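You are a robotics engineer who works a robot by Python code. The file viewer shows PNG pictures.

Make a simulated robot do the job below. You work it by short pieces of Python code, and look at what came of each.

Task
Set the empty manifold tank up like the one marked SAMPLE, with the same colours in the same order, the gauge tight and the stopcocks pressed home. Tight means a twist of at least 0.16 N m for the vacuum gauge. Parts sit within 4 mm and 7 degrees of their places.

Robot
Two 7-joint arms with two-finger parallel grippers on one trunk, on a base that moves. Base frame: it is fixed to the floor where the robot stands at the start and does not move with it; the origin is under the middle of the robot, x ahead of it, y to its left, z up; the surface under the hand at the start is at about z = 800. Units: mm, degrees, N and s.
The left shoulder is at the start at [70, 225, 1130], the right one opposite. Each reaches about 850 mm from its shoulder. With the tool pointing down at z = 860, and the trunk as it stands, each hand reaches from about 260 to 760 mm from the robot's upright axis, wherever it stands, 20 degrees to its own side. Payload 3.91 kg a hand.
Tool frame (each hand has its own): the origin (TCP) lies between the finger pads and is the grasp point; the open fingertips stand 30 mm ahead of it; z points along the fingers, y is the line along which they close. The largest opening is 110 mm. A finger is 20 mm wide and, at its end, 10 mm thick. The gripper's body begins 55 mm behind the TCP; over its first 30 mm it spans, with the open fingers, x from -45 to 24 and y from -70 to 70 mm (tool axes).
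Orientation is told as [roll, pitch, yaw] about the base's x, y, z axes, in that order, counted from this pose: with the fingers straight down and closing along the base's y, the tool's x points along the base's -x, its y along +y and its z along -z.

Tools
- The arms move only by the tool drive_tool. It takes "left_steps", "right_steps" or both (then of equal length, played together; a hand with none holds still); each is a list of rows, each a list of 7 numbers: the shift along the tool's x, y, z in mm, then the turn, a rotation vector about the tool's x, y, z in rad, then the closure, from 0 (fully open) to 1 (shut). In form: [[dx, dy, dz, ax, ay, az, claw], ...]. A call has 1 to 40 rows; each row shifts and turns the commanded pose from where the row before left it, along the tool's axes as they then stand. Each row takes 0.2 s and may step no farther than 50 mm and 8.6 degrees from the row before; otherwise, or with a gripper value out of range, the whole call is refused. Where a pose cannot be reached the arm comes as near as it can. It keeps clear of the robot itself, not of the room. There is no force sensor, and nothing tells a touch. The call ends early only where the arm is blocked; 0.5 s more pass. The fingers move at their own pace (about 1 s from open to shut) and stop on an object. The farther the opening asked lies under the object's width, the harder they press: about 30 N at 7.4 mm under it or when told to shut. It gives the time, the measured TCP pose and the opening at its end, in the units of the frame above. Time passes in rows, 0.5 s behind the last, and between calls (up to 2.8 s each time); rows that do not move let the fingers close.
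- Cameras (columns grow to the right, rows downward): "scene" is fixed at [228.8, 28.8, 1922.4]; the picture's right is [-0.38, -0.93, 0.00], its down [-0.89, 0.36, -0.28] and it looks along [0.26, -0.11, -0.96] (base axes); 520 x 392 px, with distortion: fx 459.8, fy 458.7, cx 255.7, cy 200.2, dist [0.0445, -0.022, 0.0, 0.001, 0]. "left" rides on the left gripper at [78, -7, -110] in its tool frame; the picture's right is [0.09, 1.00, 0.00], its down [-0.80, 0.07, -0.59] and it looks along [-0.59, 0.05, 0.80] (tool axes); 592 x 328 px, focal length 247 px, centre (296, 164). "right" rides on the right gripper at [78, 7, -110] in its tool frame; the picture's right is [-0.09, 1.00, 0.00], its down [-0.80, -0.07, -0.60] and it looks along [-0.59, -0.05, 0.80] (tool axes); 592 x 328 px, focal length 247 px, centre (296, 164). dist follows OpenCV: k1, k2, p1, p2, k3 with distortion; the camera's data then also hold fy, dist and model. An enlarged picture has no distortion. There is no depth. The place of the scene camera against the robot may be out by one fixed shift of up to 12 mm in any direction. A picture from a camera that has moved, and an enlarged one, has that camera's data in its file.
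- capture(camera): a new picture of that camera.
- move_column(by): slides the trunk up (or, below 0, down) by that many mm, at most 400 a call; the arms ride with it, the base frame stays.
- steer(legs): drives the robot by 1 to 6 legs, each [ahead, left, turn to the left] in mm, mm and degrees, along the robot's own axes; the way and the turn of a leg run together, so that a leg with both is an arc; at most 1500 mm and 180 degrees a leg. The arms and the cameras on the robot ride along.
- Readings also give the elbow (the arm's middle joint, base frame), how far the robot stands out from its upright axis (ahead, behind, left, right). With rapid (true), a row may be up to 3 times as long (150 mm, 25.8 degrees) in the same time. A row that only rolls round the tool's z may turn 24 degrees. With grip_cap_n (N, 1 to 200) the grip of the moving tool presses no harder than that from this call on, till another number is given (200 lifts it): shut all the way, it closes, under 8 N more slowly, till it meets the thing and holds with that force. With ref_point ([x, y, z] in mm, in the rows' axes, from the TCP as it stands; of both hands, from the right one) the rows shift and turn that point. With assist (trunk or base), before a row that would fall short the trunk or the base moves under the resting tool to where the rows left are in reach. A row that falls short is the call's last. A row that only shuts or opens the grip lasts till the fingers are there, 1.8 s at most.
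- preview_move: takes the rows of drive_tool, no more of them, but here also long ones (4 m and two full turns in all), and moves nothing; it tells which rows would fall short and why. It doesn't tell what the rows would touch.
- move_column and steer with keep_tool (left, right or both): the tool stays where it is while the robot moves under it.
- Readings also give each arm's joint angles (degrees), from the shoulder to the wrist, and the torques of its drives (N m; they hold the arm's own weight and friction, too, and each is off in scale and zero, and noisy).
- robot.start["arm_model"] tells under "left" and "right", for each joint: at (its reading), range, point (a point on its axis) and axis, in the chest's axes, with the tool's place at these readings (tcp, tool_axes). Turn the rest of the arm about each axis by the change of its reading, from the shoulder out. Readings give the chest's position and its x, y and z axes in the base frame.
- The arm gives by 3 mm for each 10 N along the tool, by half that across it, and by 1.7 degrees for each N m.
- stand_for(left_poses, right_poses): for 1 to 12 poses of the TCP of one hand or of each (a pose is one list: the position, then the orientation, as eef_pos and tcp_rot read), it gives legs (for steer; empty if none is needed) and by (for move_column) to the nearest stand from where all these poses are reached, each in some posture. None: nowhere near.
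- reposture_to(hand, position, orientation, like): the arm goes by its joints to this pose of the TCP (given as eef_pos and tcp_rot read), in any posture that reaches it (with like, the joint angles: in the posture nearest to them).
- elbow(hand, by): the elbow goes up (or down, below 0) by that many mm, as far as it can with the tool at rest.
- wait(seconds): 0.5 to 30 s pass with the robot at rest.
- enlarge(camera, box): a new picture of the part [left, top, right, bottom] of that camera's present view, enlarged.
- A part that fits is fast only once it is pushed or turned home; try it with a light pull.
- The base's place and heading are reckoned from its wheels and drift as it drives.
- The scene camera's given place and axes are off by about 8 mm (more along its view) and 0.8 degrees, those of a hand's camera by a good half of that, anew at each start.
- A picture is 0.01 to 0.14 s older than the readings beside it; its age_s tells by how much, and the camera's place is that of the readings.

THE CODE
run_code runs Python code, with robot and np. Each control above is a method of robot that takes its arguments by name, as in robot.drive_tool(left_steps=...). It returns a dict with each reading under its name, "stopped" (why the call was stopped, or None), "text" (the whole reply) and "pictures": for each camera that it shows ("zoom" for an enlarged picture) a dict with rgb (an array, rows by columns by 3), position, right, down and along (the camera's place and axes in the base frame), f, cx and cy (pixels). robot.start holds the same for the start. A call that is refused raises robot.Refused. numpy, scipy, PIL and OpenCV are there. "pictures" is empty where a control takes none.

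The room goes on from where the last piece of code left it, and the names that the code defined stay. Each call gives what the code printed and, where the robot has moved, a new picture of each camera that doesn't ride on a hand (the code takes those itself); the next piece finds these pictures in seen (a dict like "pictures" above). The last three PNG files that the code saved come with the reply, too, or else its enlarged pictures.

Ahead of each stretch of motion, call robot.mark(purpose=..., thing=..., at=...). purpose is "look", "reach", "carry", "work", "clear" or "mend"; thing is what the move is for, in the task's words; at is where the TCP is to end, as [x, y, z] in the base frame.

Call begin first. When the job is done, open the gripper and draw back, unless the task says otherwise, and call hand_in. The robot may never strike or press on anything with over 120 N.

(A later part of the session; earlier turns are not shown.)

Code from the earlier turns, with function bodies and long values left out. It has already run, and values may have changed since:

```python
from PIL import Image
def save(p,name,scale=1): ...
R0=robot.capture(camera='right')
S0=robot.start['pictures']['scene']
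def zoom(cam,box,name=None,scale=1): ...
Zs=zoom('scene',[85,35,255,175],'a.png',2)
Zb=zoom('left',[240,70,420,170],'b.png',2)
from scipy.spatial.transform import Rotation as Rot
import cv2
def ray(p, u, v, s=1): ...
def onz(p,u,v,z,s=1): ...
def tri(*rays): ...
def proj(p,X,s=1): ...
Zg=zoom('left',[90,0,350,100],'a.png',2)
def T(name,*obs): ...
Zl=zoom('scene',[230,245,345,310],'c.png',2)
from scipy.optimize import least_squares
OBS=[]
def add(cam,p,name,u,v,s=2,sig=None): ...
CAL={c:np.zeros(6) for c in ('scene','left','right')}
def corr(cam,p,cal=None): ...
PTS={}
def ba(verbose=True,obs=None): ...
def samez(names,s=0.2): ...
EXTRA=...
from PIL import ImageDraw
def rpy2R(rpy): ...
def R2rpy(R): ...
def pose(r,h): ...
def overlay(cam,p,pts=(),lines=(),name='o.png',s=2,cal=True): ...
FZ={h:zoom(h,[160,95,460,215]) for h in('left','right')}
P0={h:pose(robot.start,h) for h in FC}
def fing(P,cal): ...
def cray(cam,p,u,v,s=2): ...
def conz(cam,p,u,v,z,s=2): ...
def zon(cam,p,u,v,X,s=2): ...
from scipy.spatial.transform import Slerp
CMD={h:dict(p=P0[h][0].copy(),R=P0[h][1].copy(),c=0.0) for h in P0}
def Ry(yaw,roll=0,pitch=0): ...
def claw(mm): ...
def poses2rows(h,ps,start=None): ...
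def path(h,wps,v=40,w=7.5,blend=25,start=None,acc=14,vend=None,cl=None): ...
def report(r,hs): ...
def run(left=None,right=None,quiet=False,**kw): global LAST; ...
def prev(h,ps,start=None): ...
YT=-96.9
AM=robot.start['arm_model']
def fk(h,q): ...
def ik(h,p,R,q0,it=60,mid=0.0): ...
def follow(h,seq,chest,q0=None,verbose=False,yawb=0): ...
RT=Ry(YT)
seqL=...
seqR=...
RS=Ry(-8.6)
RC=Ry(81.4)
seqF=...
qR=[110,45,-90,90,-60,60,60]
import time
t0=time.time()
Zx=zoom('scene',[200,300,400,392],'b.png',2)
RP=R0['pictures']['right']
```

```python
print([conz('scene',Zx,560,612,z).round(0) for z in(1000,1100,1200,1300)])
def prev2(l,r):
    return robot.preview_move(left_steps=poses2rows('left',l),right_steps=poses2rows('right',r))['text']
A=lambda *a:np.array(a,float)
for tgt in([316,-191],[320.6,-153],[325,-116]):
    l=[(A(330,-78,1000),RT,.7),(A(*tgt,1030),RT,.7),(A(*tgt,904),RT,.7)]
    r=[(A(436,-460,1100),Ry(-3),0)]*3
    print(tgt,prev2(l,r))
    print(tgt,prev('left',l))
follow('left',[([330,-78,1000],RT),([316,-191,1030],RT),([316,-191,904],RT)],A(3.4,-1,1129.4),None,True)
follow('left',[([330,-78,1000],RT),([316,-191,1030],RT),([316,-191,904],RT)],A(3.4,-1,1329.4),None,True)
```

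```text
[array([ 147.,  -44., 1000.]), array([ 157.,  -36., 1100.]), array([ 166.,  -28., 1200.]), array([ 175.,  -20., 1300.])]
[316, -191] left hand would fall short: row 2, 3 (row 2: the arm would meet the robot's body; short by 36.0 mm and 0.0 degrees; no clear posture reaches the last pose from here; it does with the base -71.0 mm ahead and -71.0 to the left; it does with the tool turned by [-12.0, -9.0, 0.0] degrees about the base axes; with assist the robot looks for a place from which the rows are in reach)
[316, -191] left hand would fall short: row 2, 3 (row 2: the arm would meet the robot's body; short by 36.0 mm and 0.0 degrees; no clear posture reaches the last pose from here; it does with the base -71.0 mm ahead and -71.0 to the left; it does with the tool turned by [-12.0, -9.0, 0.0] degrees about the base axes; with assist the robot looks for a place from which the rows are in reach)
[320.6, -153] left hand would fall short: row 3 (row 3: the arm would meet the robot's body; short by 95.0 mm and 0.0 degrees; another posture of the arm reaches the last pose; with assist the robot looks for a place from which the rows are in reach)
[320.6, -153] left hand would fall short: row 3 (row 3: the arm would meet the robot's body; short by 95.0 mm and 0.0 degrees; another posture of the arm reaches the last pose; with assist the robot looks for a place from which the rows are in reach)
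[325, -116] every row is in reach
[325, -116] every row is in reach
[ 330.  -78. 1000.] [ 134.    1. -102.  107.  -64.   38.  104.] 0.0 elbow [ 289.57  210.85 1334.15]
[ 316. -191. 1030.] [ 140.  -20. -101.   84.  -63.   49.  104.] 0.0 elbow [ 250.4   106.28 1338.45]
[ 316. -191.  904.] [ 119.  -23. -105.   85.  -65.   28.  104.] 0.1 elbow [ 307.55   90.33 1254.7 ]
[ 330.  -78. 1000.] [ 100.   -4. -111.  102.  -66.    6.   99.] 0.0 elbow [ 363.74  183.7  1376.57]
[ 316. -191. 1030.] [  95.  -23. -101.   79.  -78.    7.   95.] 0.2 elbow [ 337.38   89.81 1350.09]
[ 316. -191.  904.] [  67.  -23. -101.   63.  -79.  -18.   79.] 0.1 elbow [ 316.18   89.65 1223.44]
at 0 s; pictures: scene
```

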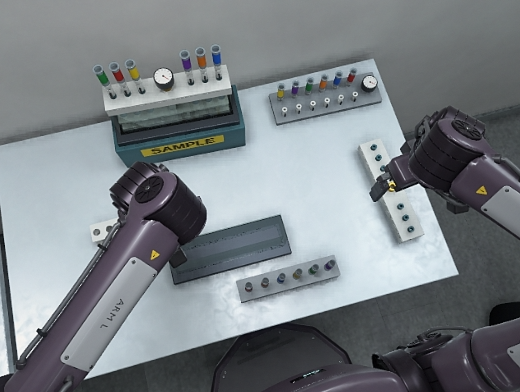

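```python
LP=[[316,-191,904,0,0,YT],[316,-191,1030,0,0,YT],[339,-3,904,0,0,YT],[597,281,1030,0,0,YT],[597,281,904,0,0,YT],[585,170,900,0,0,-6.5],[447,6,1020,0,0,-7],[447,6,915,0,0,-7]]
RP_=[[436,-420,840,0,0,-3],[447,6,1000,0,0,83],[447,6,945,0,0,83]]
print(robot.stand_for(left_poses=LP)['text'])
print(robot.stand_for(left_poses=LP,right_poses=RP_)['text'])
# preview as if base were shifted right by s and trunk raised by dz
for s_,dz in[(80,0),(80,100),(80,200),(100,200)]:
    o=A(0,s_,-dz)
    seq=[(A(330,-78,960),RT),(A(330,-78,904),RT),(A(330,-78,1030),RT),(A(572,58,1030),RT),(A(572,58,904),RT),(A(572,58,1030),RT),(A(316,-191,1030),RT),(A(316,-191,904),RT),(A(316,-191,1030),RT),(A(597,281,1030),RT),(A(597,281,904),RT),(A(585,170,960),Ry(-6.5)),(A(585,170,900),Ry(-6.5)),(A(447,6,1020),Ry(-7)),(A(447,6,915),Ry(-7))]
    print(s_,dz,prev('left',[(a+o,b,.7) for a,b in seq]))
    seq=[(A(436,-420,1000),Ry(-3)),(A(436,-420,840),Ry(-3)),(A(436,-420,1000),Ry(-3)),(A(447,6,1000),Ry(83)),(A(447,6,945),Ry(83))]
    print(s_,dz,prev('right',[(a+o,b,.7) for a,b in seq]))
```

```text
legs: [[0.0, 0.0, -15.0]]
by: 0.0
legs: [[75.0, -75.0, 0.0]]
by: 200.0
80 0 every row is in reach
80 0 right hand would fall short: row 4, 5 (row 4: joint 2, 5 at its end (1 is at the shoulder); short by 209.0 mm and 42.0 degrees; the last pose is in reach with the trunk moved by 100.0 mm; with assist the robot looks for a place from which the rows are in reach)
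80 100 every row is in reach
80 100 right hand would fall short: row 4, 5 (row 4: joint 1, 2 at its end (1 is at the shoulder); short by 207.0 mm and 41.0 degrees; another posture of the arm reaches the last pose; with assist the robot looks for a place from which the rows are in reach)
80 200 every row is in reach
80 200 right hand would fall short: row 2, 3, 4, 5 (row 2: joint 1, 2 at its end (1 is at the shoulder); short by 51.0 mm and 0.0 degrees; another posture of the arm reaches the last pose; with assist the robot looks for a place from which the rows are in reach)
100 200 every row is in reach
100 200 right hand would fall short: row 2, 3, 4, 5 (row 2: joint 1, 2 at its end (1 is at the shoulder); short by 57.0 mm and 0.0 degrees; another posture of the arm reaches the last pose; with assist the robot looks for a place from which the rows are in reach)
at 0 s; pictures: scene
```

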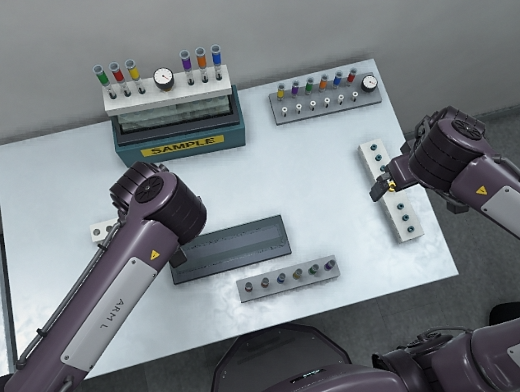

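```python
robot.mark(purpose='reach',thing='blue tube',at=[330,-78,904])
r=robot.steer(legs=[[0,-80,0]]);LAST=r
print(r['text'])
for h in CMD:
    t,R=pose(r,h);CMD[h]=dict(p=t,R=R,c=0.0)
L1=robot.capture(camera='left')['pictures']['left'];R1=robot.capture(camera='right')['pictures']['right']
W=[PTS[n] for n in PTS if n[0]!='F']
overlay('left',L1,W,name='a.png');overlay('right',R1,W,name='b.png')
```

```text
time: 1.7
left_eef_pos: [464.4, 17.7, 1127.9]
left_tcp_rot: [0.3, 0.2, -0.1]
left_opening: 109.8
left_joint angles: [146.6, 17.6, -120.2, 90.5, -83.8, 52.6, 150.8]
left_joint torques: [15.16, 2.04, 4.31, -4.57, 0.08, -0.1, 0.07]
left_elbow: [237.0, 221.6, 1365.3]
right_eef_pos: [381.7, -415.2, 1124.7]
right_tcp_rot: [0.2, 0.1, -0.1]
right_opening: 109.9
right_joint angles: [-0.3, 139.7, 21.2, 111.2, -83.9, 52.5, 124.3]
right_joint torques: [7.51, 8.26, 5.28, -6.05, 0.08, 0.14, 0.0]
right_elbow: [90.8, -491.7, 1363.5]
trunk travel left (down, up): [-625.0, 315.0]
robot x, y, heading: [-2.5, -79.4, -0.4]
stands out: [516.0, 265.0, 373.0, 495.0]
chest position: [3.1, -82.4, 1130.2]
chest axes: [[1.0, -0.001, -0.0033], [0.001, 1.0, 0.0015], [0.0033, -0.0016, 1.0]]
at 2 s; pictures: scene, a.png, b.png
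```

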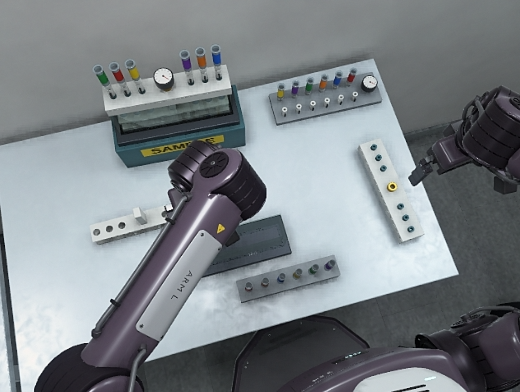

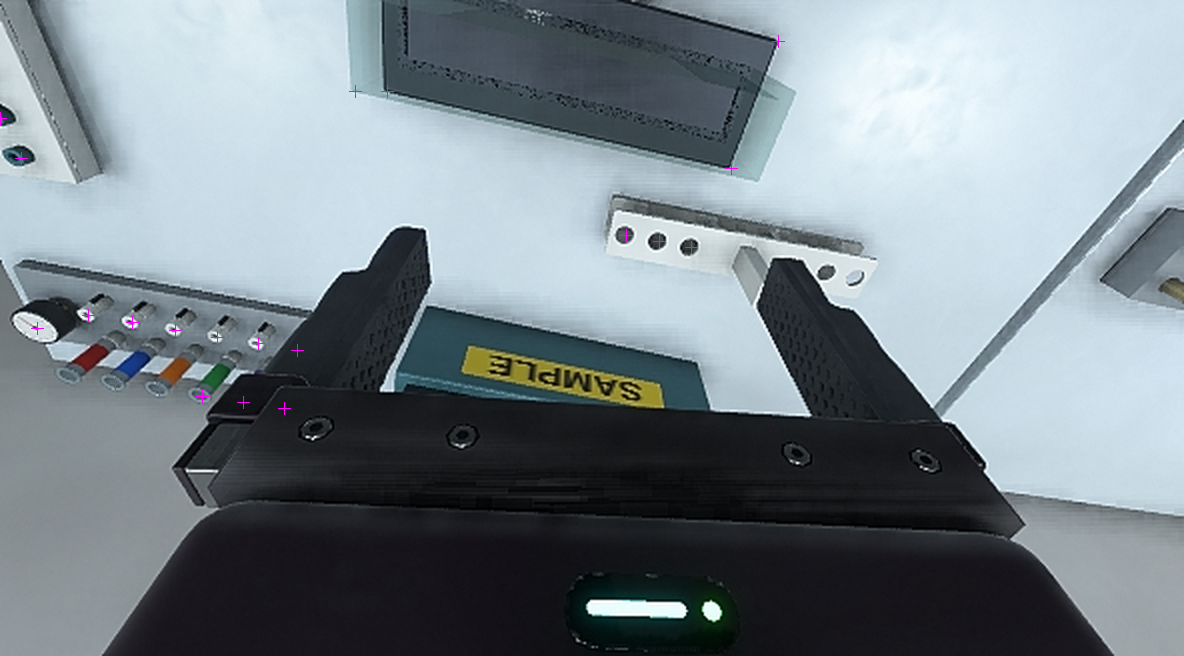

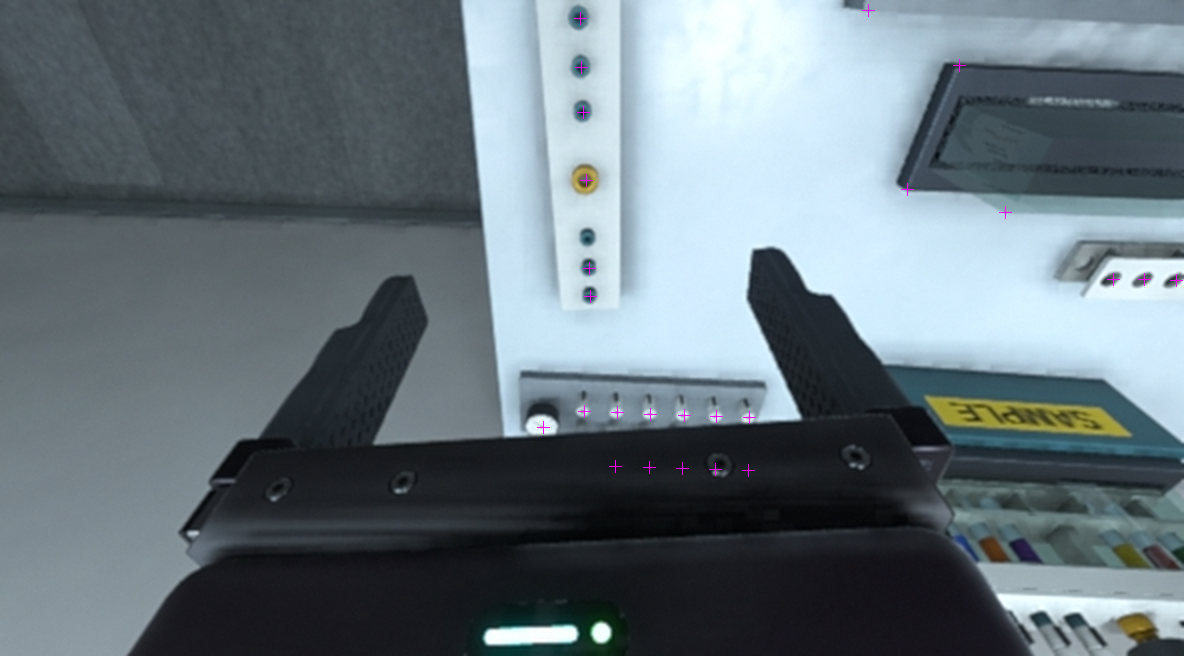

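```python
for h,z in(('left',L1),('right',R1)):
    t,R=pose(LAST,h)
    print(h,R.T@(z['position']-t),(R.T@z['right']).round(4).tolist(),(R.T@z['along']).round(4).tolist())
    t,R=P0[h];z=FZ[h]
    print(h,R.T@(z['position']-t),(R.T@z['right']).round(4).tolist(),(R.T@z['along']).round(4).tolist())
    for rr in(robot.start,LAST):
        tt,RR,_,_=fk(h,rr[h+'_joint angles']);C=np.array(rr['chest axes']).T
        print('  fk',C@tt+rr['chest position'],rr[h+'_eef_pos'])
Z1=zoom('left',[295,88,445,160],'a.png',2)
Z2=zoom('scene',[85,195,175,260],'b.png',2)
Z3=zoom('right',[465,225,592,328],'c.png',2)
```

```text
left [  77.06   -9.36 -109.18] [0.0891, 0.9959, 0.0033] [-0.5915, 0.0502, 0.8047]
left [  77.39   -6.72 -108.39] [0.0886, 0.996, 0.0034] [-0.5928, 0.0499, 0.8037]
  fk [ 460.08   98.93 1128.69] [464.0, 97.7, 1128.4]
  fk [ 460.47   17.09 1129.66] [464.4, 17.7, 1127.9]
right [  77.4     7.15 -109.04] [-0.0871, 0.9963, 0.0] [-0.5927, -0.0518, 0.8037]
right [  77.19    7.69 -111.55] [-0.0873, 0.9962, 0.0004] [-0.5922, -0.0523, 0.8041]
  fk [ 377.97 -332.62 1124.92] [381.7, -333.6, 1123.1]
  fk [ 377.53 -414.28 1126.15] [381.7, -415.2, 1124.7]
at 2 s; pictures: a.png, b.png, c.png
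```

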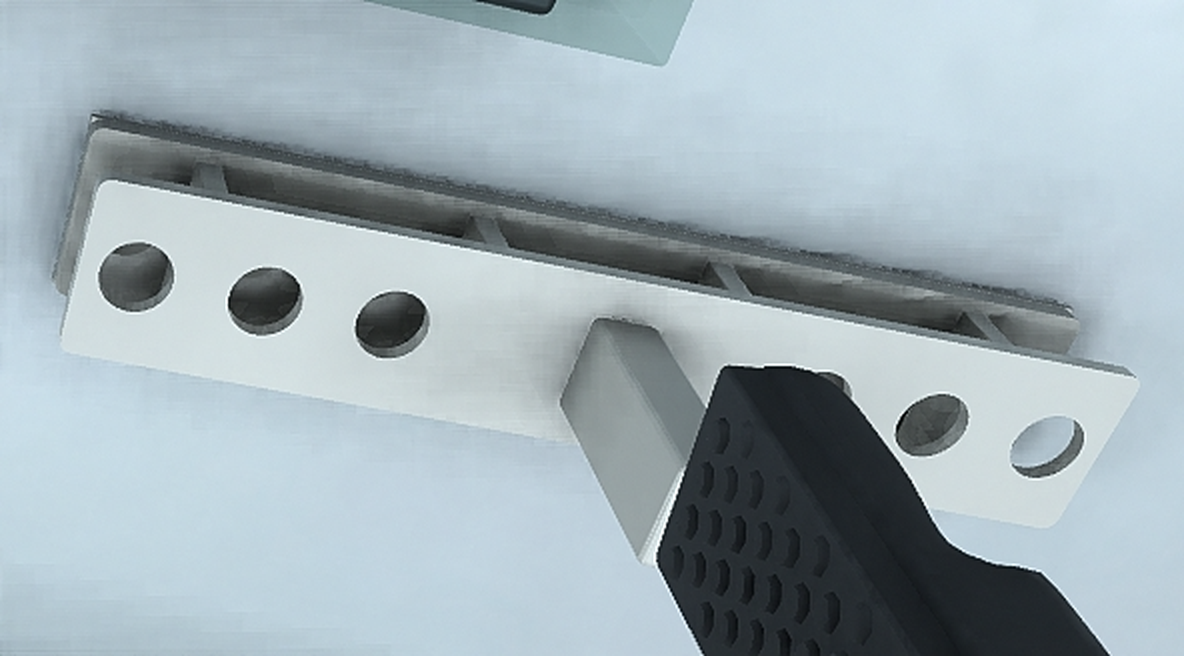

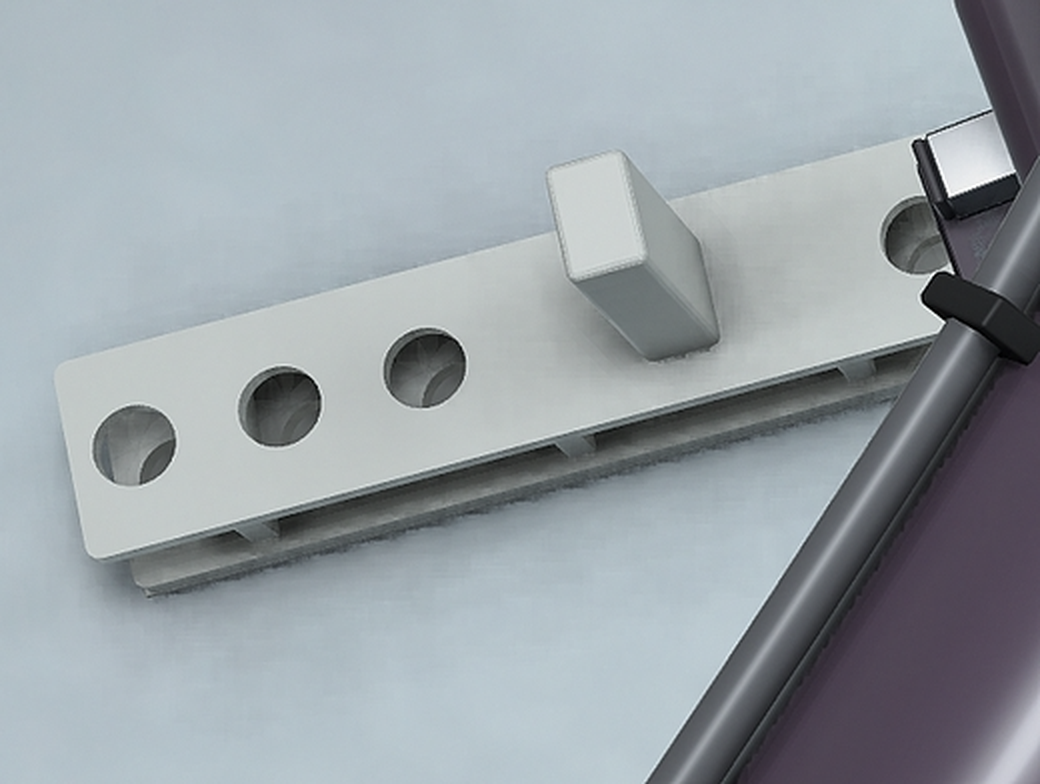

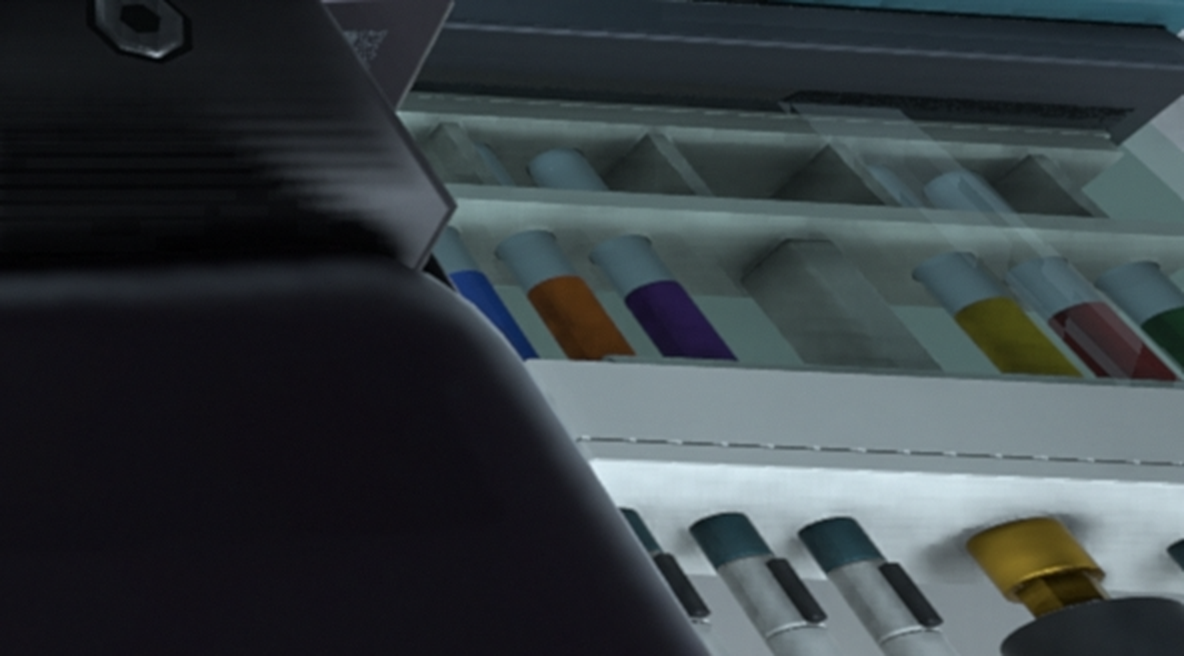

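```python
print(L1['position']-FZ['left']['position'],R1['position']-FZ['right']['position'])
LOG=[]
def snap(h):
    p=robot.capture(camera=h)['pictures'][h]
    t,R=pose(LAST,h)
    LOG.append(dict(h=h,cam=np.array(p['position']),Rc=np.array([p['right'],p['down'],p['along']]).T,t=t,R=R,cp=CMD[h]['p'].copy(),cR=CMD[h]['R'].copy(),q=LAST[h+'_joint angles']))
    return p
snap('left');snap('right')
robot.mark(purpose='reach',thing='blue tube',at=[330,-78,904])
ps=path('left',[([330,-78,965],RT)],cl=(claw(36),0.1,1))
print(len(ps),prev('left',ps))
r=run(left=ps);print(r['text'])
L2=snap('left')
W=[PTS[n] for n in PTS if n[0]!='F']
overlay('left',L2,W,name='a.png')
Z4=zoom('left',[190,40,400,200],'b.png',2)
```

```text
[  0.9 -82.7   0.4] [ -0.2 -82.2  -0.9]
16 every row is in reach
left t=6.0 [328.8 -77.7 965.1] [0.0, -0.1, -96.4] open 35.9 err [-1.2  0.3  0.1] [-0.1   0.01  0.5 ] stopped None
time: 6.0
left_eef_pos: [328.8, -77.7, 965.1]
left_tcp_rot: [0.0, -0.1, -96.4]
left_opening: 35.9
left_joint angles: [142.2, 11.6, -115.9, 123.9, -49.1, 34.7, 106.9]
left_joint torques: [11.5, 3.18, 5.14, -4.01, -0.01, 0.1, 0.09]
left_elbow: [259.6, 185.6, 1359.0]
right_eef_pos: [381.1, -413.8, 1123.5]
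right_tcp_rot: [0.1, 0.1, 0.0]
right_opening: 109.9
right_joint angles: [-0.4, 139.8, 21.2, 111.1, -83.9, 52.6, 124.3]
right_joint torques: [8.1, 7.72, 5.33, -6.47, 0.03, 0.07, -0.05]
right_elbow: [91.5, -493.4, 1364.2]
left joints allow a turn about the tool's z of: [290.0, -70.0]
trunk travel left (down, up): [-625.0, 315.0]
robot x, y, heading: [-2.5, -79.3, -0.3]
stands out: [434.0, 265.0, 341.0, 495.0]
chest position: [2.3, -80.4, 1128.0]
chest axes: [[1.0, -0.0007, -0.0029], [0.0007, 1.0, 0.0012], [0.0029, -0.0012, 1.0]]
at 6 s; pictures: scene, a.png, b.png
```

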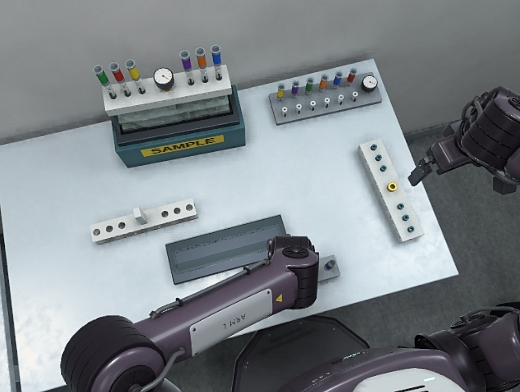

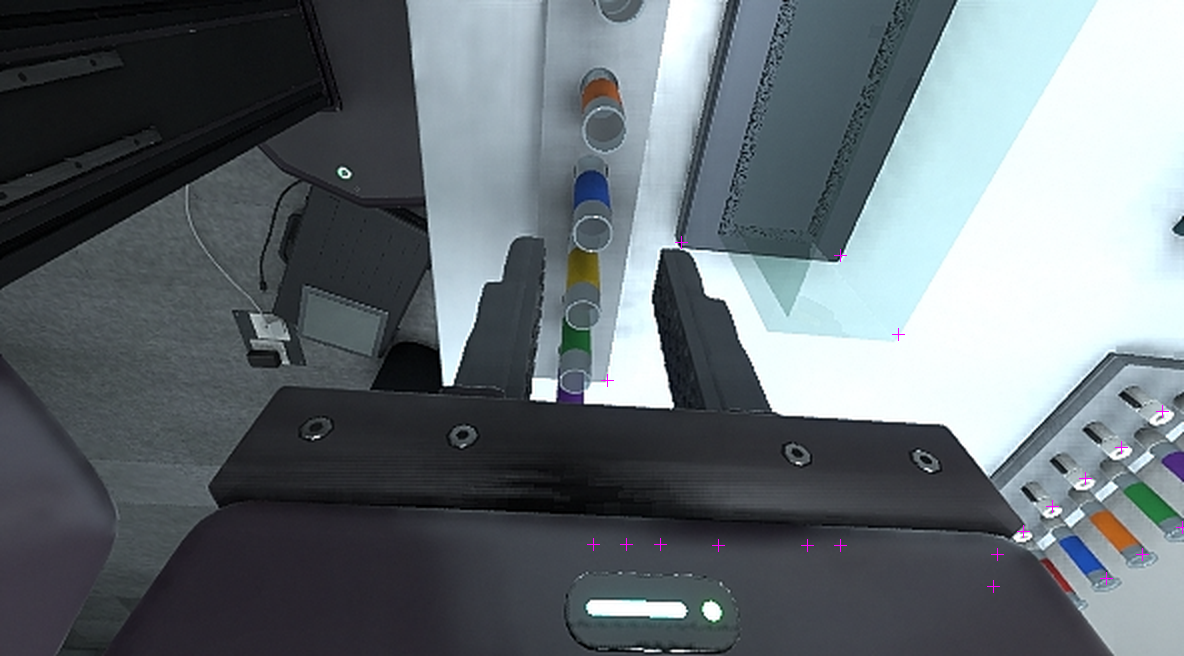

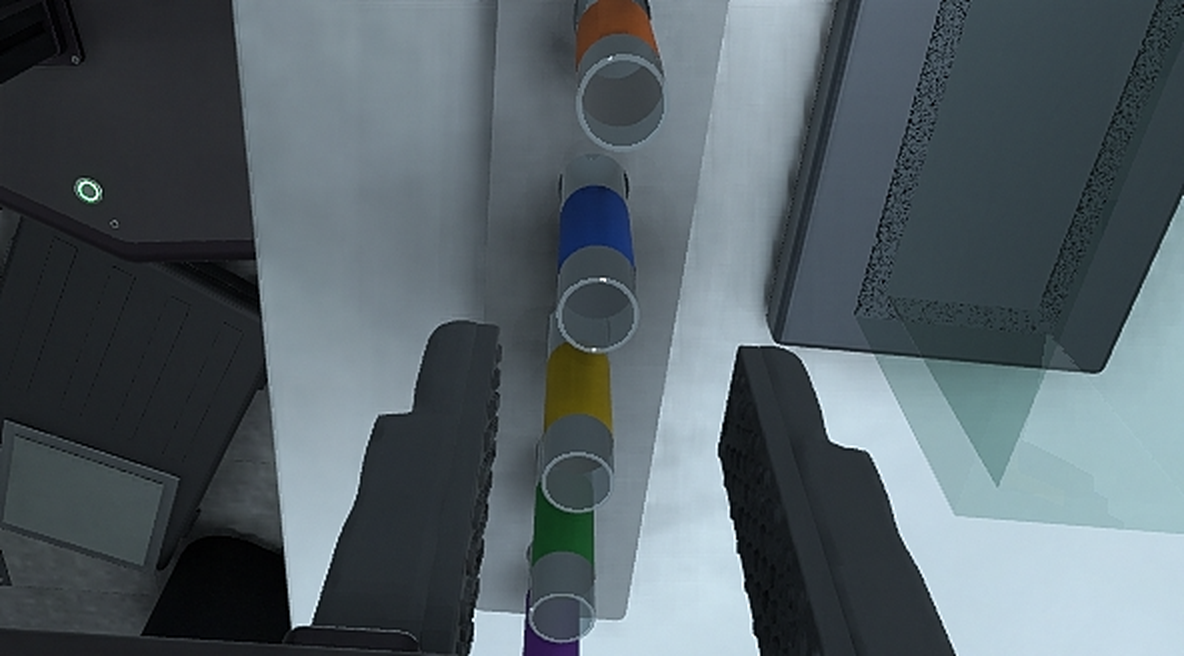

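```python
from scipy.ndimage import map_coordinates,gaussian_filter
MN={'left':(np.array([77.6,-7.3,-109.7]),np.array([[0.0888,0.996,0.0034],[0,0,0],[-0.5922,0.05,0.8042]])),
    'right':(np.array([77.6,7.3,-109.7]),np.array([[-0.0872,0.9962,0.0002],[0,0,0],[-0.5924,-0.052,0.8039]]))}
def ortho(R):
    U,_,Vt=np.linalg.svd(R);return U@Vt
for h in MN:
    m=MN[h][1];m[1]=np.cross(m[2],m[0]);MN[h]=(MN[h][0],ortho(m.T))
ST=[]
def station(h,p,r,cmd=None,ep=1):
    t,R=pose(r,h);Rc=ortho(np.array([p['right'],p['down'],p['along']]).T)
    R2=Rc@MN[h][1].T;Rm=ortho(R+R2);t2=np.array(p['position'])-Rm@MN[h][0]
    ts=[t,t2]+([cmd['p']] if cmd else [])
    ST.append(dict(h=h,t0=np.mean(ts,0),R0=Rm,t=np.mean(ts,0),R=Rm,ep=ep,key=tuple(np.round(p['position'],1)),ts=ts,open=r[h+'_opening']))
    return len(ST)-1
def stof(h,p):
    k=tuple(np.round(p['position'],1))
    for i in range(len(ST)-1,-1,-1):
        if ST[i]['h']==h and ST[i]['key']==k: return i
station('left',FZ['left'],robot.start,ep=0);station('right',FZ['right'],robot.start,ep=0)
for i,(h,p) in enumerate((('left',L1),('right',R1))):
    lg=LOG[i];station(h,p,{h+'_eef_pos':lg['t'],h+'_tcp_rot':R2rpy(lg['R']),h+'_opening':109.9})
station('left',L2,LAST,CMD['left'])
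MC={'left':np.r_[CAL['left']],'right':np.r_[CAL['right']]};SC=CAL['scene'].copy();EP={0:np.zeros(3),1:np.zeros(3)};CUR=1
def rv(a): return cv2.Rodrigues(np.radians(np.asarray(a,float)))[0]
def mount(h,c=None):
    c=MC[h] if c is None else c
    return MN[h][0]+MN[h][1]@c[:3],MN[h][1]@rv(c[3:])
def mk(p,o,R):
    q={k:p[k] for k in p if k in('f','cx','cy','fy','dist','rgb')};q['position']=o;q['right'],q['down'],q['along']=R.T;return q
def epT(e,t,R):
    Q=rv([0,0,e[2]]);c=np.array([0,-40,0.]);return Q@(t-c)+c+[e[0],e[1],0],Q@R
def camw(cam,p):
    if cam=='scene': return mk(p,*(lambda q:(q['position'],np.array([q['right'],q['down'],q['along']]).T))(corr('scene',p,SC)))
    s=ST[stof(cam,p)];m,Rm=mount(cam);t,R=epT(EP[s['ep']],s['t'],s['R']);return mk(p,t+R@m,R@Rm)
def camt(cam,p): return mk(p,*mount(cam))
OB=[];FO=[]
def ob(cam,p,name,u,v,s=2,sig=None):
    OB.append((cam,None if cam=='scene' else stof(cam,p),{k:p[k] for k in p if k!='rgb'},u/s,v/s,name,sig))
def fo(cam,p,i,u,v,op,s=2): FO.append((cam,{k:p[k] for k in p if k!='rgb'},u/s,v/s,i,op))
for o in OBS:
    if o[4][0]=='F': fo(o[0],o[1],int(o[4][-1]),o[2],o[3],109.85,1)
    else: ob(o[0],o[1],o[4],o[2],o[3],1)
for n in list(PTS):
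    if n[0]=='F': del PTS[n]
EX=EXTRA[:5]
def ba2(show=None,det=0.8):
    from scipy.sparse import lil_matrix
    names=sorted({o[5] for o in OB});sts=sorted({o[1] for o in OB if o[1] is not None});eps=[e for e in EP if e!=CUR]
    for n in names:
        if n not in PTS:
            rs=[ray(camw(o[0],o[2]),o[3],o[4]) for o in OB if o[5]==n];PTS[n]=tri(*rs)[0]
    x0=np.concatenate([SC,MC['left'],MC['right'],[9.4]]+[EP[e] for e in eps]+[np.r_[ST[i]['t']-ST[i]['t0'],np.degrees(cv2.Rodrigues(ST[i]['R']@ST[i]['R0'].T)[0].ravel())] for i in sts]+[PTS[n] for n in names])
    ie=19;is_=ie+3*len(eps);ip=is_+6*len(sts)
    ni={n:i for i,n in enumerate(names)};ci={s:i+1 for i,s in enumerate(sts)};ci[None]=0
    oc=np.array([ci[o[1]] for o in OB]);on=np.array([ni[o[5]] for o in OB])
    xy=np.array([[(o[3]-o[2]['cx'])/o[2]['f'],(o[4]-o[2]['cy'])/o[2]['f']] for o in OB]);sg=np.array([o[6] or 0 for o in OB])
    Rs0=ortho(np.array([S0['right'],S0['down'],S0['along']]).T)
    def res(x,rep=False):
        M={'left':mount('left',x[6:12]),'right':mount('right',x[12:18])}
        E={CUR:np.zeros(3)};E.update({e:x[ie+3*k:ie+3*k+3] for k,e in enumerate(eps)})
        O=[S0['position']+Rs0@x[:3]];RR=[Rs0@rv(x[3:6])];r=[]
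        for k,i in enumerate(sts):
            d=x[is_+6*k:is_+6*k+6];s=ST[i];t,R=epT(E[s['ep']],s['t0']+d[:3],rv(d[3:])@s['R0'])
            O.append(t+R@M[s['h']][0]);RR.append(R@M[s['h']][1]);r.append(d/[.6,.6,.6,.07,.07,.07])
        P=x[ip:].reshape(-1,3);O=np.array(O);RR=np.array(RR)
        X=np.einsum('ni,nij->nj',P[on]-O[oc],RR[oc]);e=X[:,:2]-xy*X[:,2:]
        s=np.where(sg>0,sg,0.15+0.0004*X[:,2]);r.append((e/s[:,None]).ravel())
        if rep:
            for k in np.where(np.linalg.norm(e,axis=1)>det)[0]: print('  res',OB[k][0],OB[k][1],OB[k][5],e[k])
        for cam,p,u,v,i,op in FO:
            F=np.array([x[18]*(1-2*(i%2)),op/2*(1 if i>1 else -1),30]);X=M[cam][1].T@(F-M[cam][0])
            e=X[:2]-np.array([u-p['cx'],v-p['cy']])/p['f']*X[2];r.append(e/0.25)
            if rep and np.linalg.norm(e)>0.4: print('  fres',cam,i,op,e)
        r.append(x[:6]/[9,9,12,.6,.6,.6]);r.append(x[6:18]/([4,4,4,.5,.5,.5]*2))
        for e in eps: r.append(E[e]/[4,4,.4])
        Pd={n:P[ni[n]] for n in names}
        for f in EX: r.append(np.atleast_1d(f(Pd,None)))
        return np.concatenate(r)
    s=least_squares(res,x0,loss='soft_l1',f_scale=2,x_scale='jac',max_nfev=40);x=s.x
    sd=np.sqrt(np.diag(np.linalg.pinv(s.jac.T@s.jac)))
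    SC[:]=x[:6];MC['left']=x[6:12].copy();MC['right']=x[12:18].copy()
    for k,e in enumerate(eps):EP[e]=x[ie+3*k:ie+3*k+3].copy()
    for k,i in enumerate(sts):
        d=x[is_+6*k:is_+6*k+6];ST[i]['t']=ST[i]['t0']+d[:3];ST[i]['R']=rv(d[3:])@ST[i]['R0']
    for n in names:PTS[n]=x[ip+3*ni[n]:ip+3*ni[n]+3].copy()
    print('cost',round(s.cost,1),'n',len(s.fun),'fw',x[18],'EP',EP);print('scene',SC)
    print('left',MC['left'],sd[6:12],mount('left')[0]);print('right',MC['right'],sd[12:18],mount('right')[0])
    for k,i in enumerate(sts[-4:]):print(' st',i,ST[i]['t']-ST[i]['t0'],np.degrees(cv2.Rodrigues(ST[i]['R']@ST[i]['R0'].T)[0].ravel()))
    for n in names:
        if show is None or any(n.startswith(a) for a in show):print(n,PTS[n],sd[ip+3*ni[n]:ip+3*ni[n]+3])
    res(x,True)
def over(q,pts=(),lines=(),name='o.png',s=2):
    im=Image.fromarray(np.asarray(q['rgb']).astype(np.uint8)); im=im.resize((im.width*s,im.height*s),Image.LANCZOS)
    d=ImageDraw.Draw(im)
    for X in pts:
        if (np.array(X)-q['position'])@q['along']<10: continue
        u,v=proj(q,X,s); d.line([u-6,v,u+6,v],fill=(255,0,255)); d.line([u,v-6,u,v+6],fill=(255,0,255))
    for L in lines:
        uv=proj(q,np.array(L),s); d.line([tuple(a) for a in uv],fill=(255,255,0))
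    im.save(name)
def circ(c,r,n=48): 
    a=np.linspace(0,2*np.pi,n+1);return np.array(c)+r*np.c_[np.cos(a),np.sin(a),0*a]
Z5=zoom('left',[320,80,500,180],'a.png',2)
Z6=zoom('left',[490,180,592,310],'b.png',2)
Z7=zoom('scene',[88,190,208,250],'c.png',2)
```

```text
at 6 s; pictures: a.png, b.png, c.png
```

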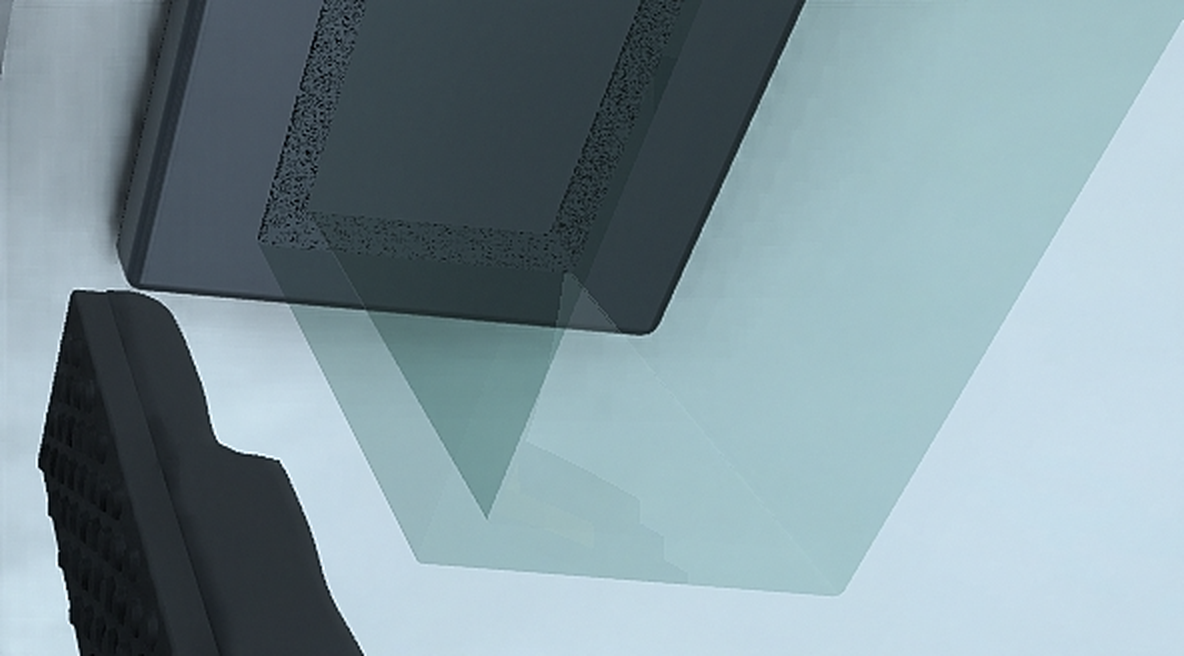

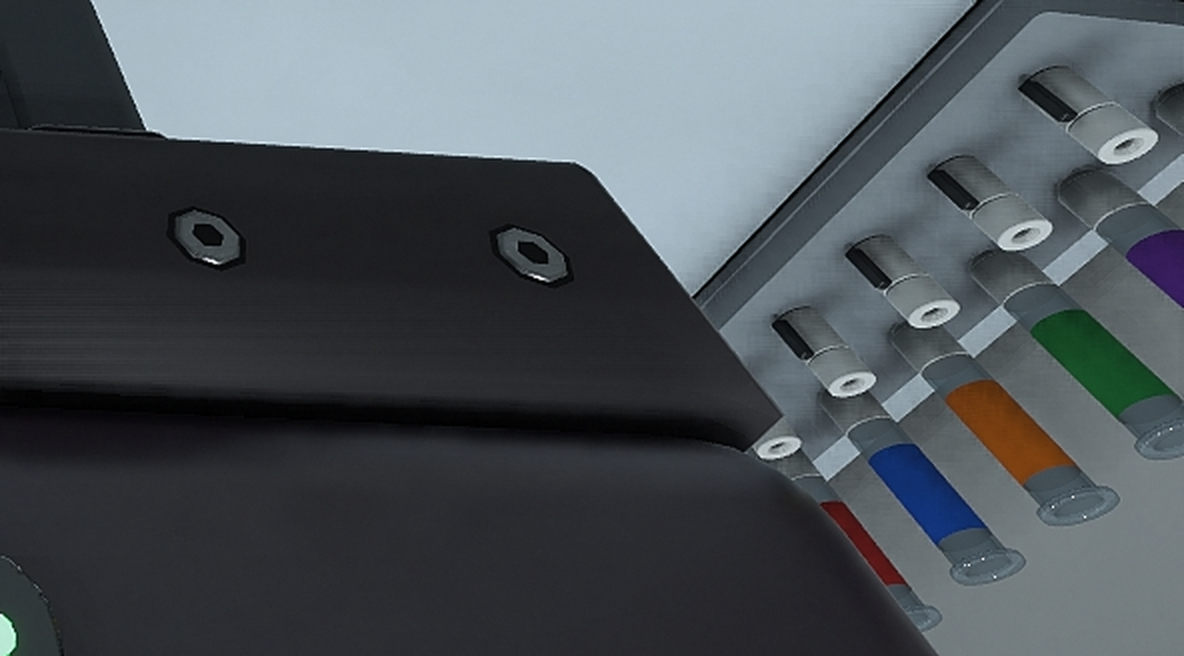

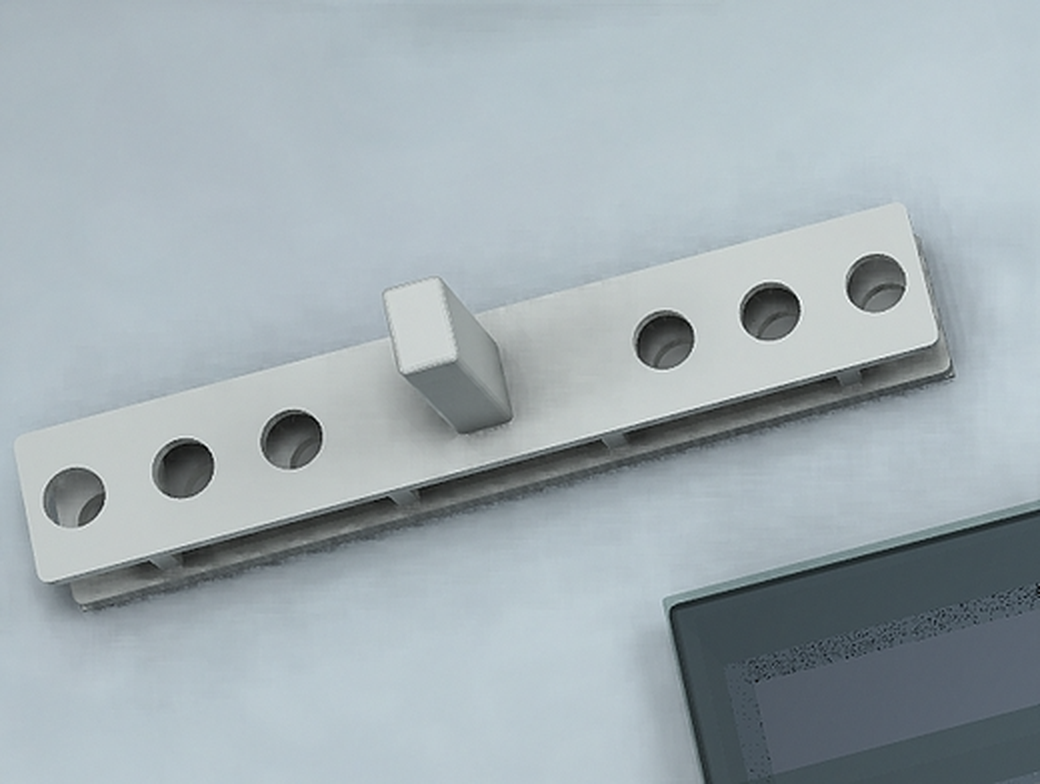

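```python
OB=[(o[:6]+(1.0,)) if o[5][0]=='b' or o[5].startswith('ts') else o for o in OB]
for i,uv in enumerate([(74,497),(183,468),(291,439),(664,340),(770,311),(876,283)]): ob('scene',Z7,f'h{i}',*uv)
for i,uv in {5:(136,276),4:(265,300),3:(392,325),1:(932,425),0:(1047,447)}.items(): ob('left',Z1,f'h{i}',*uv)
ob('left',Zb,'h2',761,395);ob('left',Zb,'h1',862,414)
ob('scene',Z7,'gFL',663,598);ob('left',Z1,'gFL',664,68);ob('left',Zg,'gFL',1053,390)
ob('left',Z5,'gFR',843,597)
for i,uv in enumerate([(1128,145),(1025,233),(933,313),(851,383),(778,446)]): ob('left',Z6,f'sc{i}',*uv)
ob('left',Z6,'ca3',1079,505);ob('left',Z6,'ca4',988,566)
for i,(a,b) in enumerate(zip([(620,102),(597,315),(577,482),(562,617)],[(320,423),(471,381),(625,341),(775,300)])):
    ob('left',Z4,f't{i+1}',*a);ob('scene',Zl,f't{i+1}',*b)
fo('left',Z4,0,499,325,35.9);fo('left',Z4,2,738,347,35.9);fo('left',Z4,3,719,453,35.9)
EX=EXTRA[:4]+[samez([f'h{i}' for i in range(6)],0.1),samez(['t1','t2','t3','t4']),samez(['gFL','gFR'])]
t0=time.time();ba2();print(time.time()-t0)
```

```text
cost 28.6 n 289 fw 9.350909250608987 EP {0: array([-0.74, -1.94,  0.01]), 1: array([0., 0., 0.])}
scene [-4.04  0.77 13.52  0.3   0.51 -0.19]
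left [-4.49 -0.54 -1.64  0.38  0.94  0.11] [0.28 0.35 0.36 0.12 0.09 0.08] [  78.61  -11.89 -110.72]
right [ 2.42 -6.09 -5.7   0.31  0.11 -0.09] [0.51 0.44 0.37 0.14 0.15 0.09] [  85.64   10.43 -110.66]
 st 0 [-0.01  0.06  0.05] [0.04 0.02 0.01]
 st 1 [-0.01 -0.11  0.03] [ 0.  0. -0.]
 st 2 [-0.47 -0.5  -0.02] [-0.04  0.01  0.  ]
 st 4 [ 0.47  0.53 -0.02] [-0.01 -0.   -0.  ]
bFL [511.71 142.07 813.13] [1.24 1.18 1.75]
bFR [ 476.93 -144.08  813.15] [1.04 1.   1.74]
bNL [414.51 152.86 813.14] [1.04 1.04 1.75]
bNR [ 380.11 -132.48  813.14] [0.99 1.01 1.75]
ca0 [ 771.74 -268.01  876.21] [1.61 1.28 1.33]
ca1 [ 766.4  -305.7   876.21] [1.62 1.35 1.33]
ca2 [ 760.72 -343.18  876.18] [1.64 1.43 1.33]
ca3 [ 755.11 -380.8   876.22] [1.67 1.5  1.32]
ca4 [ 749.59 -418.51  876.18] [1.69 1.59 1.33]
gFL [490.98 133.1  908.89] [0.78 0.7  0.94]
gFR [ 458.47 -130.67  908.9 ] [0.71 0.71 0.9 ]
gauge [ 714.96 -498.16  843.01] [2.04 1.81 1.89]
h0 [595.6  279.36 837.84] [1.34 1.27 1.69]
h1 [592.23 249.58 837.84] [1.29 1.15 1.69]
h2 [588.95 219.77 837.84] [1.28 1.07 1.69]
h3 [577.47 116.36 837.85] [1.17 0.78 1.69]
h4 [574.13  86.42 837.84] [1.14 0.74 1.68]
h5 [570.92  56.62 837.84] [1.11 0.71 1.68]
lp0 [ 547.54 -429.28  836.39] [1.49 1.44 1.92]
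lp1 [ 517.73 -427.56  836.4 ] [1.39 1.41 1.92]
lp3 [ 383.19 -420.08  836.4 ] [1.03 1.33 1.93]
lp4 [ 352.84 -418.58  836.39] [0.99 1.32 1.93]
lp5 [ 322.96 -416.7   836.39] [0.97 1.31 1.93]
lpg [ 435.68 -422.94  837.27] [1.41 1.54 3.23]
sc0 [ 728.2  -261.65  836.69] [1.45 1.17 1.3 ]
sc1 [ 722.54 -299.15  836.72] [1.47 1.24 1.3 ]
sc2 [ 716.86 -336.86  836.75] [1.49 1.32 1.31]
sc3 [ 711.17 -374.52  836.73] [1.52 1.4  1.31]
sc4 [ 705.54 -411.93  836.71] [1.55 1.49 1.32]
sc5 [ 699.79 -449.78  836.73] [1.64 1.6  1.31]
t1 [332.53 -42.14 902.71] [0.6  0.65 1.38]
t2 [328.18 -79.85 902.72] [0.6  0.79 1.38]
t3 [ 323.39 -117.54  902.7 ] [0.62 0.94 1.37]
t4 [ 318.9  -155.13  902.69] [0.64 1.1  1.36]
tsFL [365.17  15.74 834.33] [0.96 1.17 2.23]
tsFR [ 335.54 -220.77  835.65] [0.99 1.1  3.11]
  res scene None bFR [-0.76  0.74]
  res right 1 bFR [-0.79  0.62]
  fres left 0 35.9 [0.48 0.25]
  fres left 2 35.9 [-0.38 -0.13]
  fres left 3 35.9 [-0.59 -0.8 ]
2.5165395736694336
at 6 s; pictures: none, as the robot has not moved
```

```python
FO=[(o[:5]+(o[5]+1.0,)) for o in FO];PADOFF=1.0
ba2(show=['t','h','gF'])
s=ST[-1];d=PTS['t2']-s['t'];print('offset',d)
tg=CMD['left']['p']+d;tg[2]=906;print(tg)
robot.mark(purpose='reach',thing='blue tube',at=list(map(float,tg)))
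mid=tg.copy();mid[2]=945
ps=path('left',[(mid,None),(tg,None)],v=25,acc=10)
ps+=[(ps[-1][0],ps[-1][1],1.0)]
r=run(left=ps,grip_cap_n=15)
L3=snap('left');station('left',L3,LAST,CMD['left'])
Z8=zoom('left',[220,40,380,200],'a.png',2)
```

```text
cost 23.3 n 289 fw 9.43403648301104 EP {0: array([-0.33, -1.57,  0.01]), 1: array([0., 0., 0.])}
scene [-4.28  1.08 12.46  0.32  0.51 -0.19]
left [-4.51 -0.42 -3.18  0.35  0.94  0.12] [0.27 0.35 0.35 0.11 0.09 0.08] [  79.42  -11.99 -112.02]
right [ 2.46 -6.01 -7.19  0.29  0.11 -0.08] [0.51 0.45 0.37 0.14 0.15 0.08] [  86.46   10.55 -111.91]
 st 0 [-0.02  0.04 -0.02] [0.04 0.02 0.  ]
 st 1 [ 0.02 -0.08  0.04] [ 0. -0. -0.]
 st 2 [-0.26 -0.24  0.04] [-0.02 -0.    0.  ]
 st 4 [ 0.26  0.26 -0.03] [-0. -0. -0.]
gFL [490.65 133.39 910.33] [0.75 0.67 0.93]
gFR [ 458.17 -130.22  910.34] [0.69 0.68 0.89]
h0 [595.3  279.62 839.4 ] [1.31 1.25 1.67]
h1 [591.91 249.82 839.4 ] [1.27 1.13 1.67]
h2 [588.63 220.01 839.4 ] [1.26 1.04 1.67]
h3 [577.13 116.64 839.4 ] [1.15 0.75 1.68]
h4 [573.79  86.71 839.4 ] [1.12 0.71 1.67]
h5 [570.57  56.93 839.39] [1.09 0.68 1.67]
t1 [332.32 -41.69 904.02] [0.57 0.61 1.37]
t2 [327.96 -79.41 904.04] [0.57 0.76 1.37]
t3 [ 323.17 -117.11  904.01] [0.58 0.92 1.36]
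t4 [ 318.67 -154.71  904.  ] [0.61 1.08 1.35]
tsFL [364.95  16.12 835.79] [0.94 1.15 2.22]
tsFR [ 335.31 -220.28  837.1 ] [0.97 1.08 3.1 ]
  res scene None bFR [-0.76  0.73]
  res right 1 bFR [-0.78  0.62]
  fres left 3 36.9 [-0.3  -0.81]
offset [ -2.05  -1.75 -61.01]
[327.95 -79.75 906.  ]
left t=9.0 [327.8 -79.9 906.3] [0.0, -0.3, -96.9] open 14.8 err [-0.15 -0.15  0.3 ] [-0.3   0.04 -0.  ] stopped None
at 9 s; pictures: scene, a.png
```

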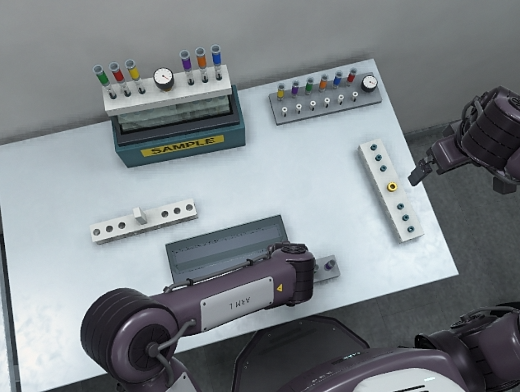

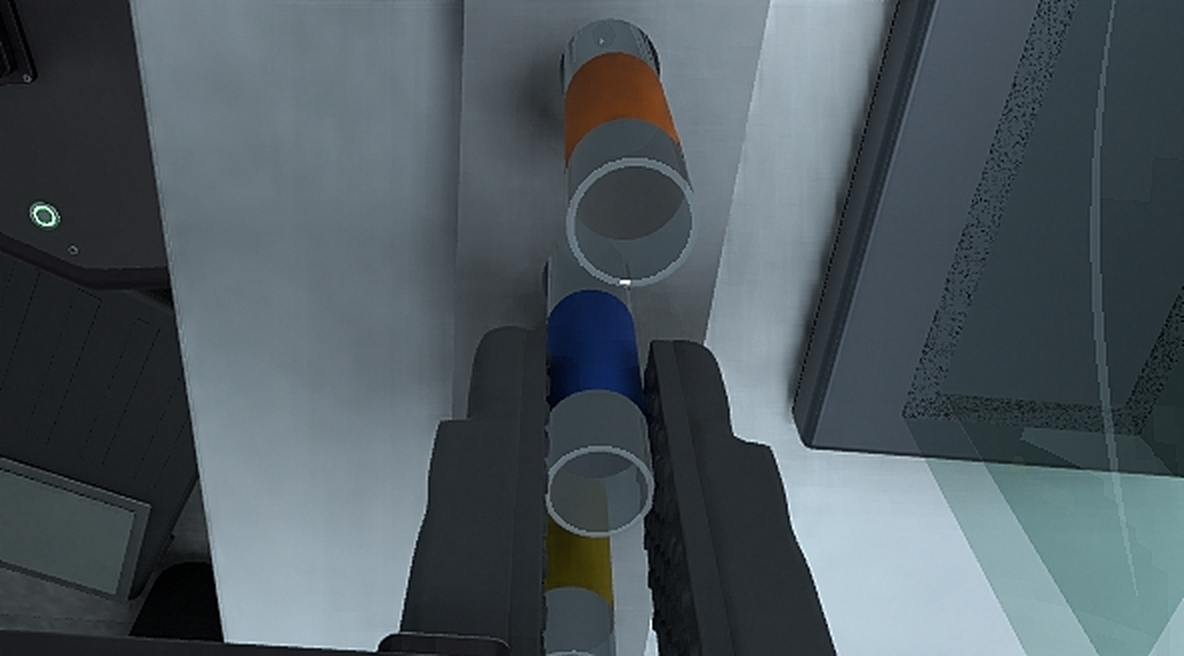

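```python
ob('left',Z8,'t1',630,221.5)
fo('left',Z8,2,650,341,14.8+PADOFF)
ba2(show=['t1','t2','h5'])
q=camt('left',Z8)
for z in(1,2,3):print('rim in tool',onz(q,600,490.5,z,2),np.linalg.norm(onz(q,547,490,z,2)-onz(q,654,490,z,2)))
RT2=Ry(-96.5)
tg=PTS['h5'].copy();tg[2]=955
robot.mark(purpose='carry',thing='blue tube',at=[float(tg[0]),float(tg[1]),907.])
p=CMD['left']['p']
ps=path('left',[([p[0],p[1],1042],None),([tg[0],tg[1],1042],RT2),(tg,None)],v=42,blend=35)
print(len(ps),prev('left',ps))
r=run(left=ps)
L4=snap('left');station('left',L4,LAST,CMD['left'])
Z9=zoom('left',[240,20,360,190],'a.png',2)
Z10=zoom('left',[262,70,340,125],'b.png',2)
```

```text
cost 23.6 n 299 fw 9.433719124123174 EP {0: array([-0.33, -1.7 ,  0.01]), 1: array([0., 0., 0.])}
scene [-4.27  1.11 12.67  0.32  0.51 -0.19]
left [-4.52 -0.45 -3.19  0.34  0.94  0.11] [0.26 0.34 0.35 0.11 0.09 0.08] [  79.45  -12.   -112.01]
right [ 2.44 -6.03 -7.2   0.28  0.11 -0.08] [0.51 0.45 0.37 0.14 0.15 0.08] [  86.49   10.52 -111.9 ]
 st 1 [ 0.03 -0.06  0.05] [ 0. -0. -0.]
 st 2 [-0.26 -0.32  0.03] [-0.03 -0.    0.  ]
 st 4 [0.29 0.05 0.06] [-0.01 -0.   -0.  ]
 st 5 [-0.03  0.29 -0.11] [-0.  0.  0.]
h5 [570.51  56.77 839.58] [1.07 0.64 1.64]
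t1 [332.34 -41.86 904.31] [0.43 0.56 1.31]
t2 [327.99 -79.52 904.32] [0.47 0.74 1.31]
  res scene None bFR [-0.75  0.73]
  res right 1 bFR [-0.78  0.62]
  fres left 3 36.9 [-0.29 -0.8 ]
rim in tool [0.76 0.24 1.  ] 14.580460515498139
rim in tool [0.07 0.35 2.  ] 14.709474851432052
rim in tool [-0.63  0.46  3.  ] 14.838489187365965
15 every row is in reach
left t=12.3 [569.3  56.2 954. ] [-0.1, -0.3, -96.7] open 14.8 err [-1.21 -0.57 -1.  ] [-0.29  0.13 -0.2 ] stopped None
at 12 s; pictures: scene, a.png, b.png
```

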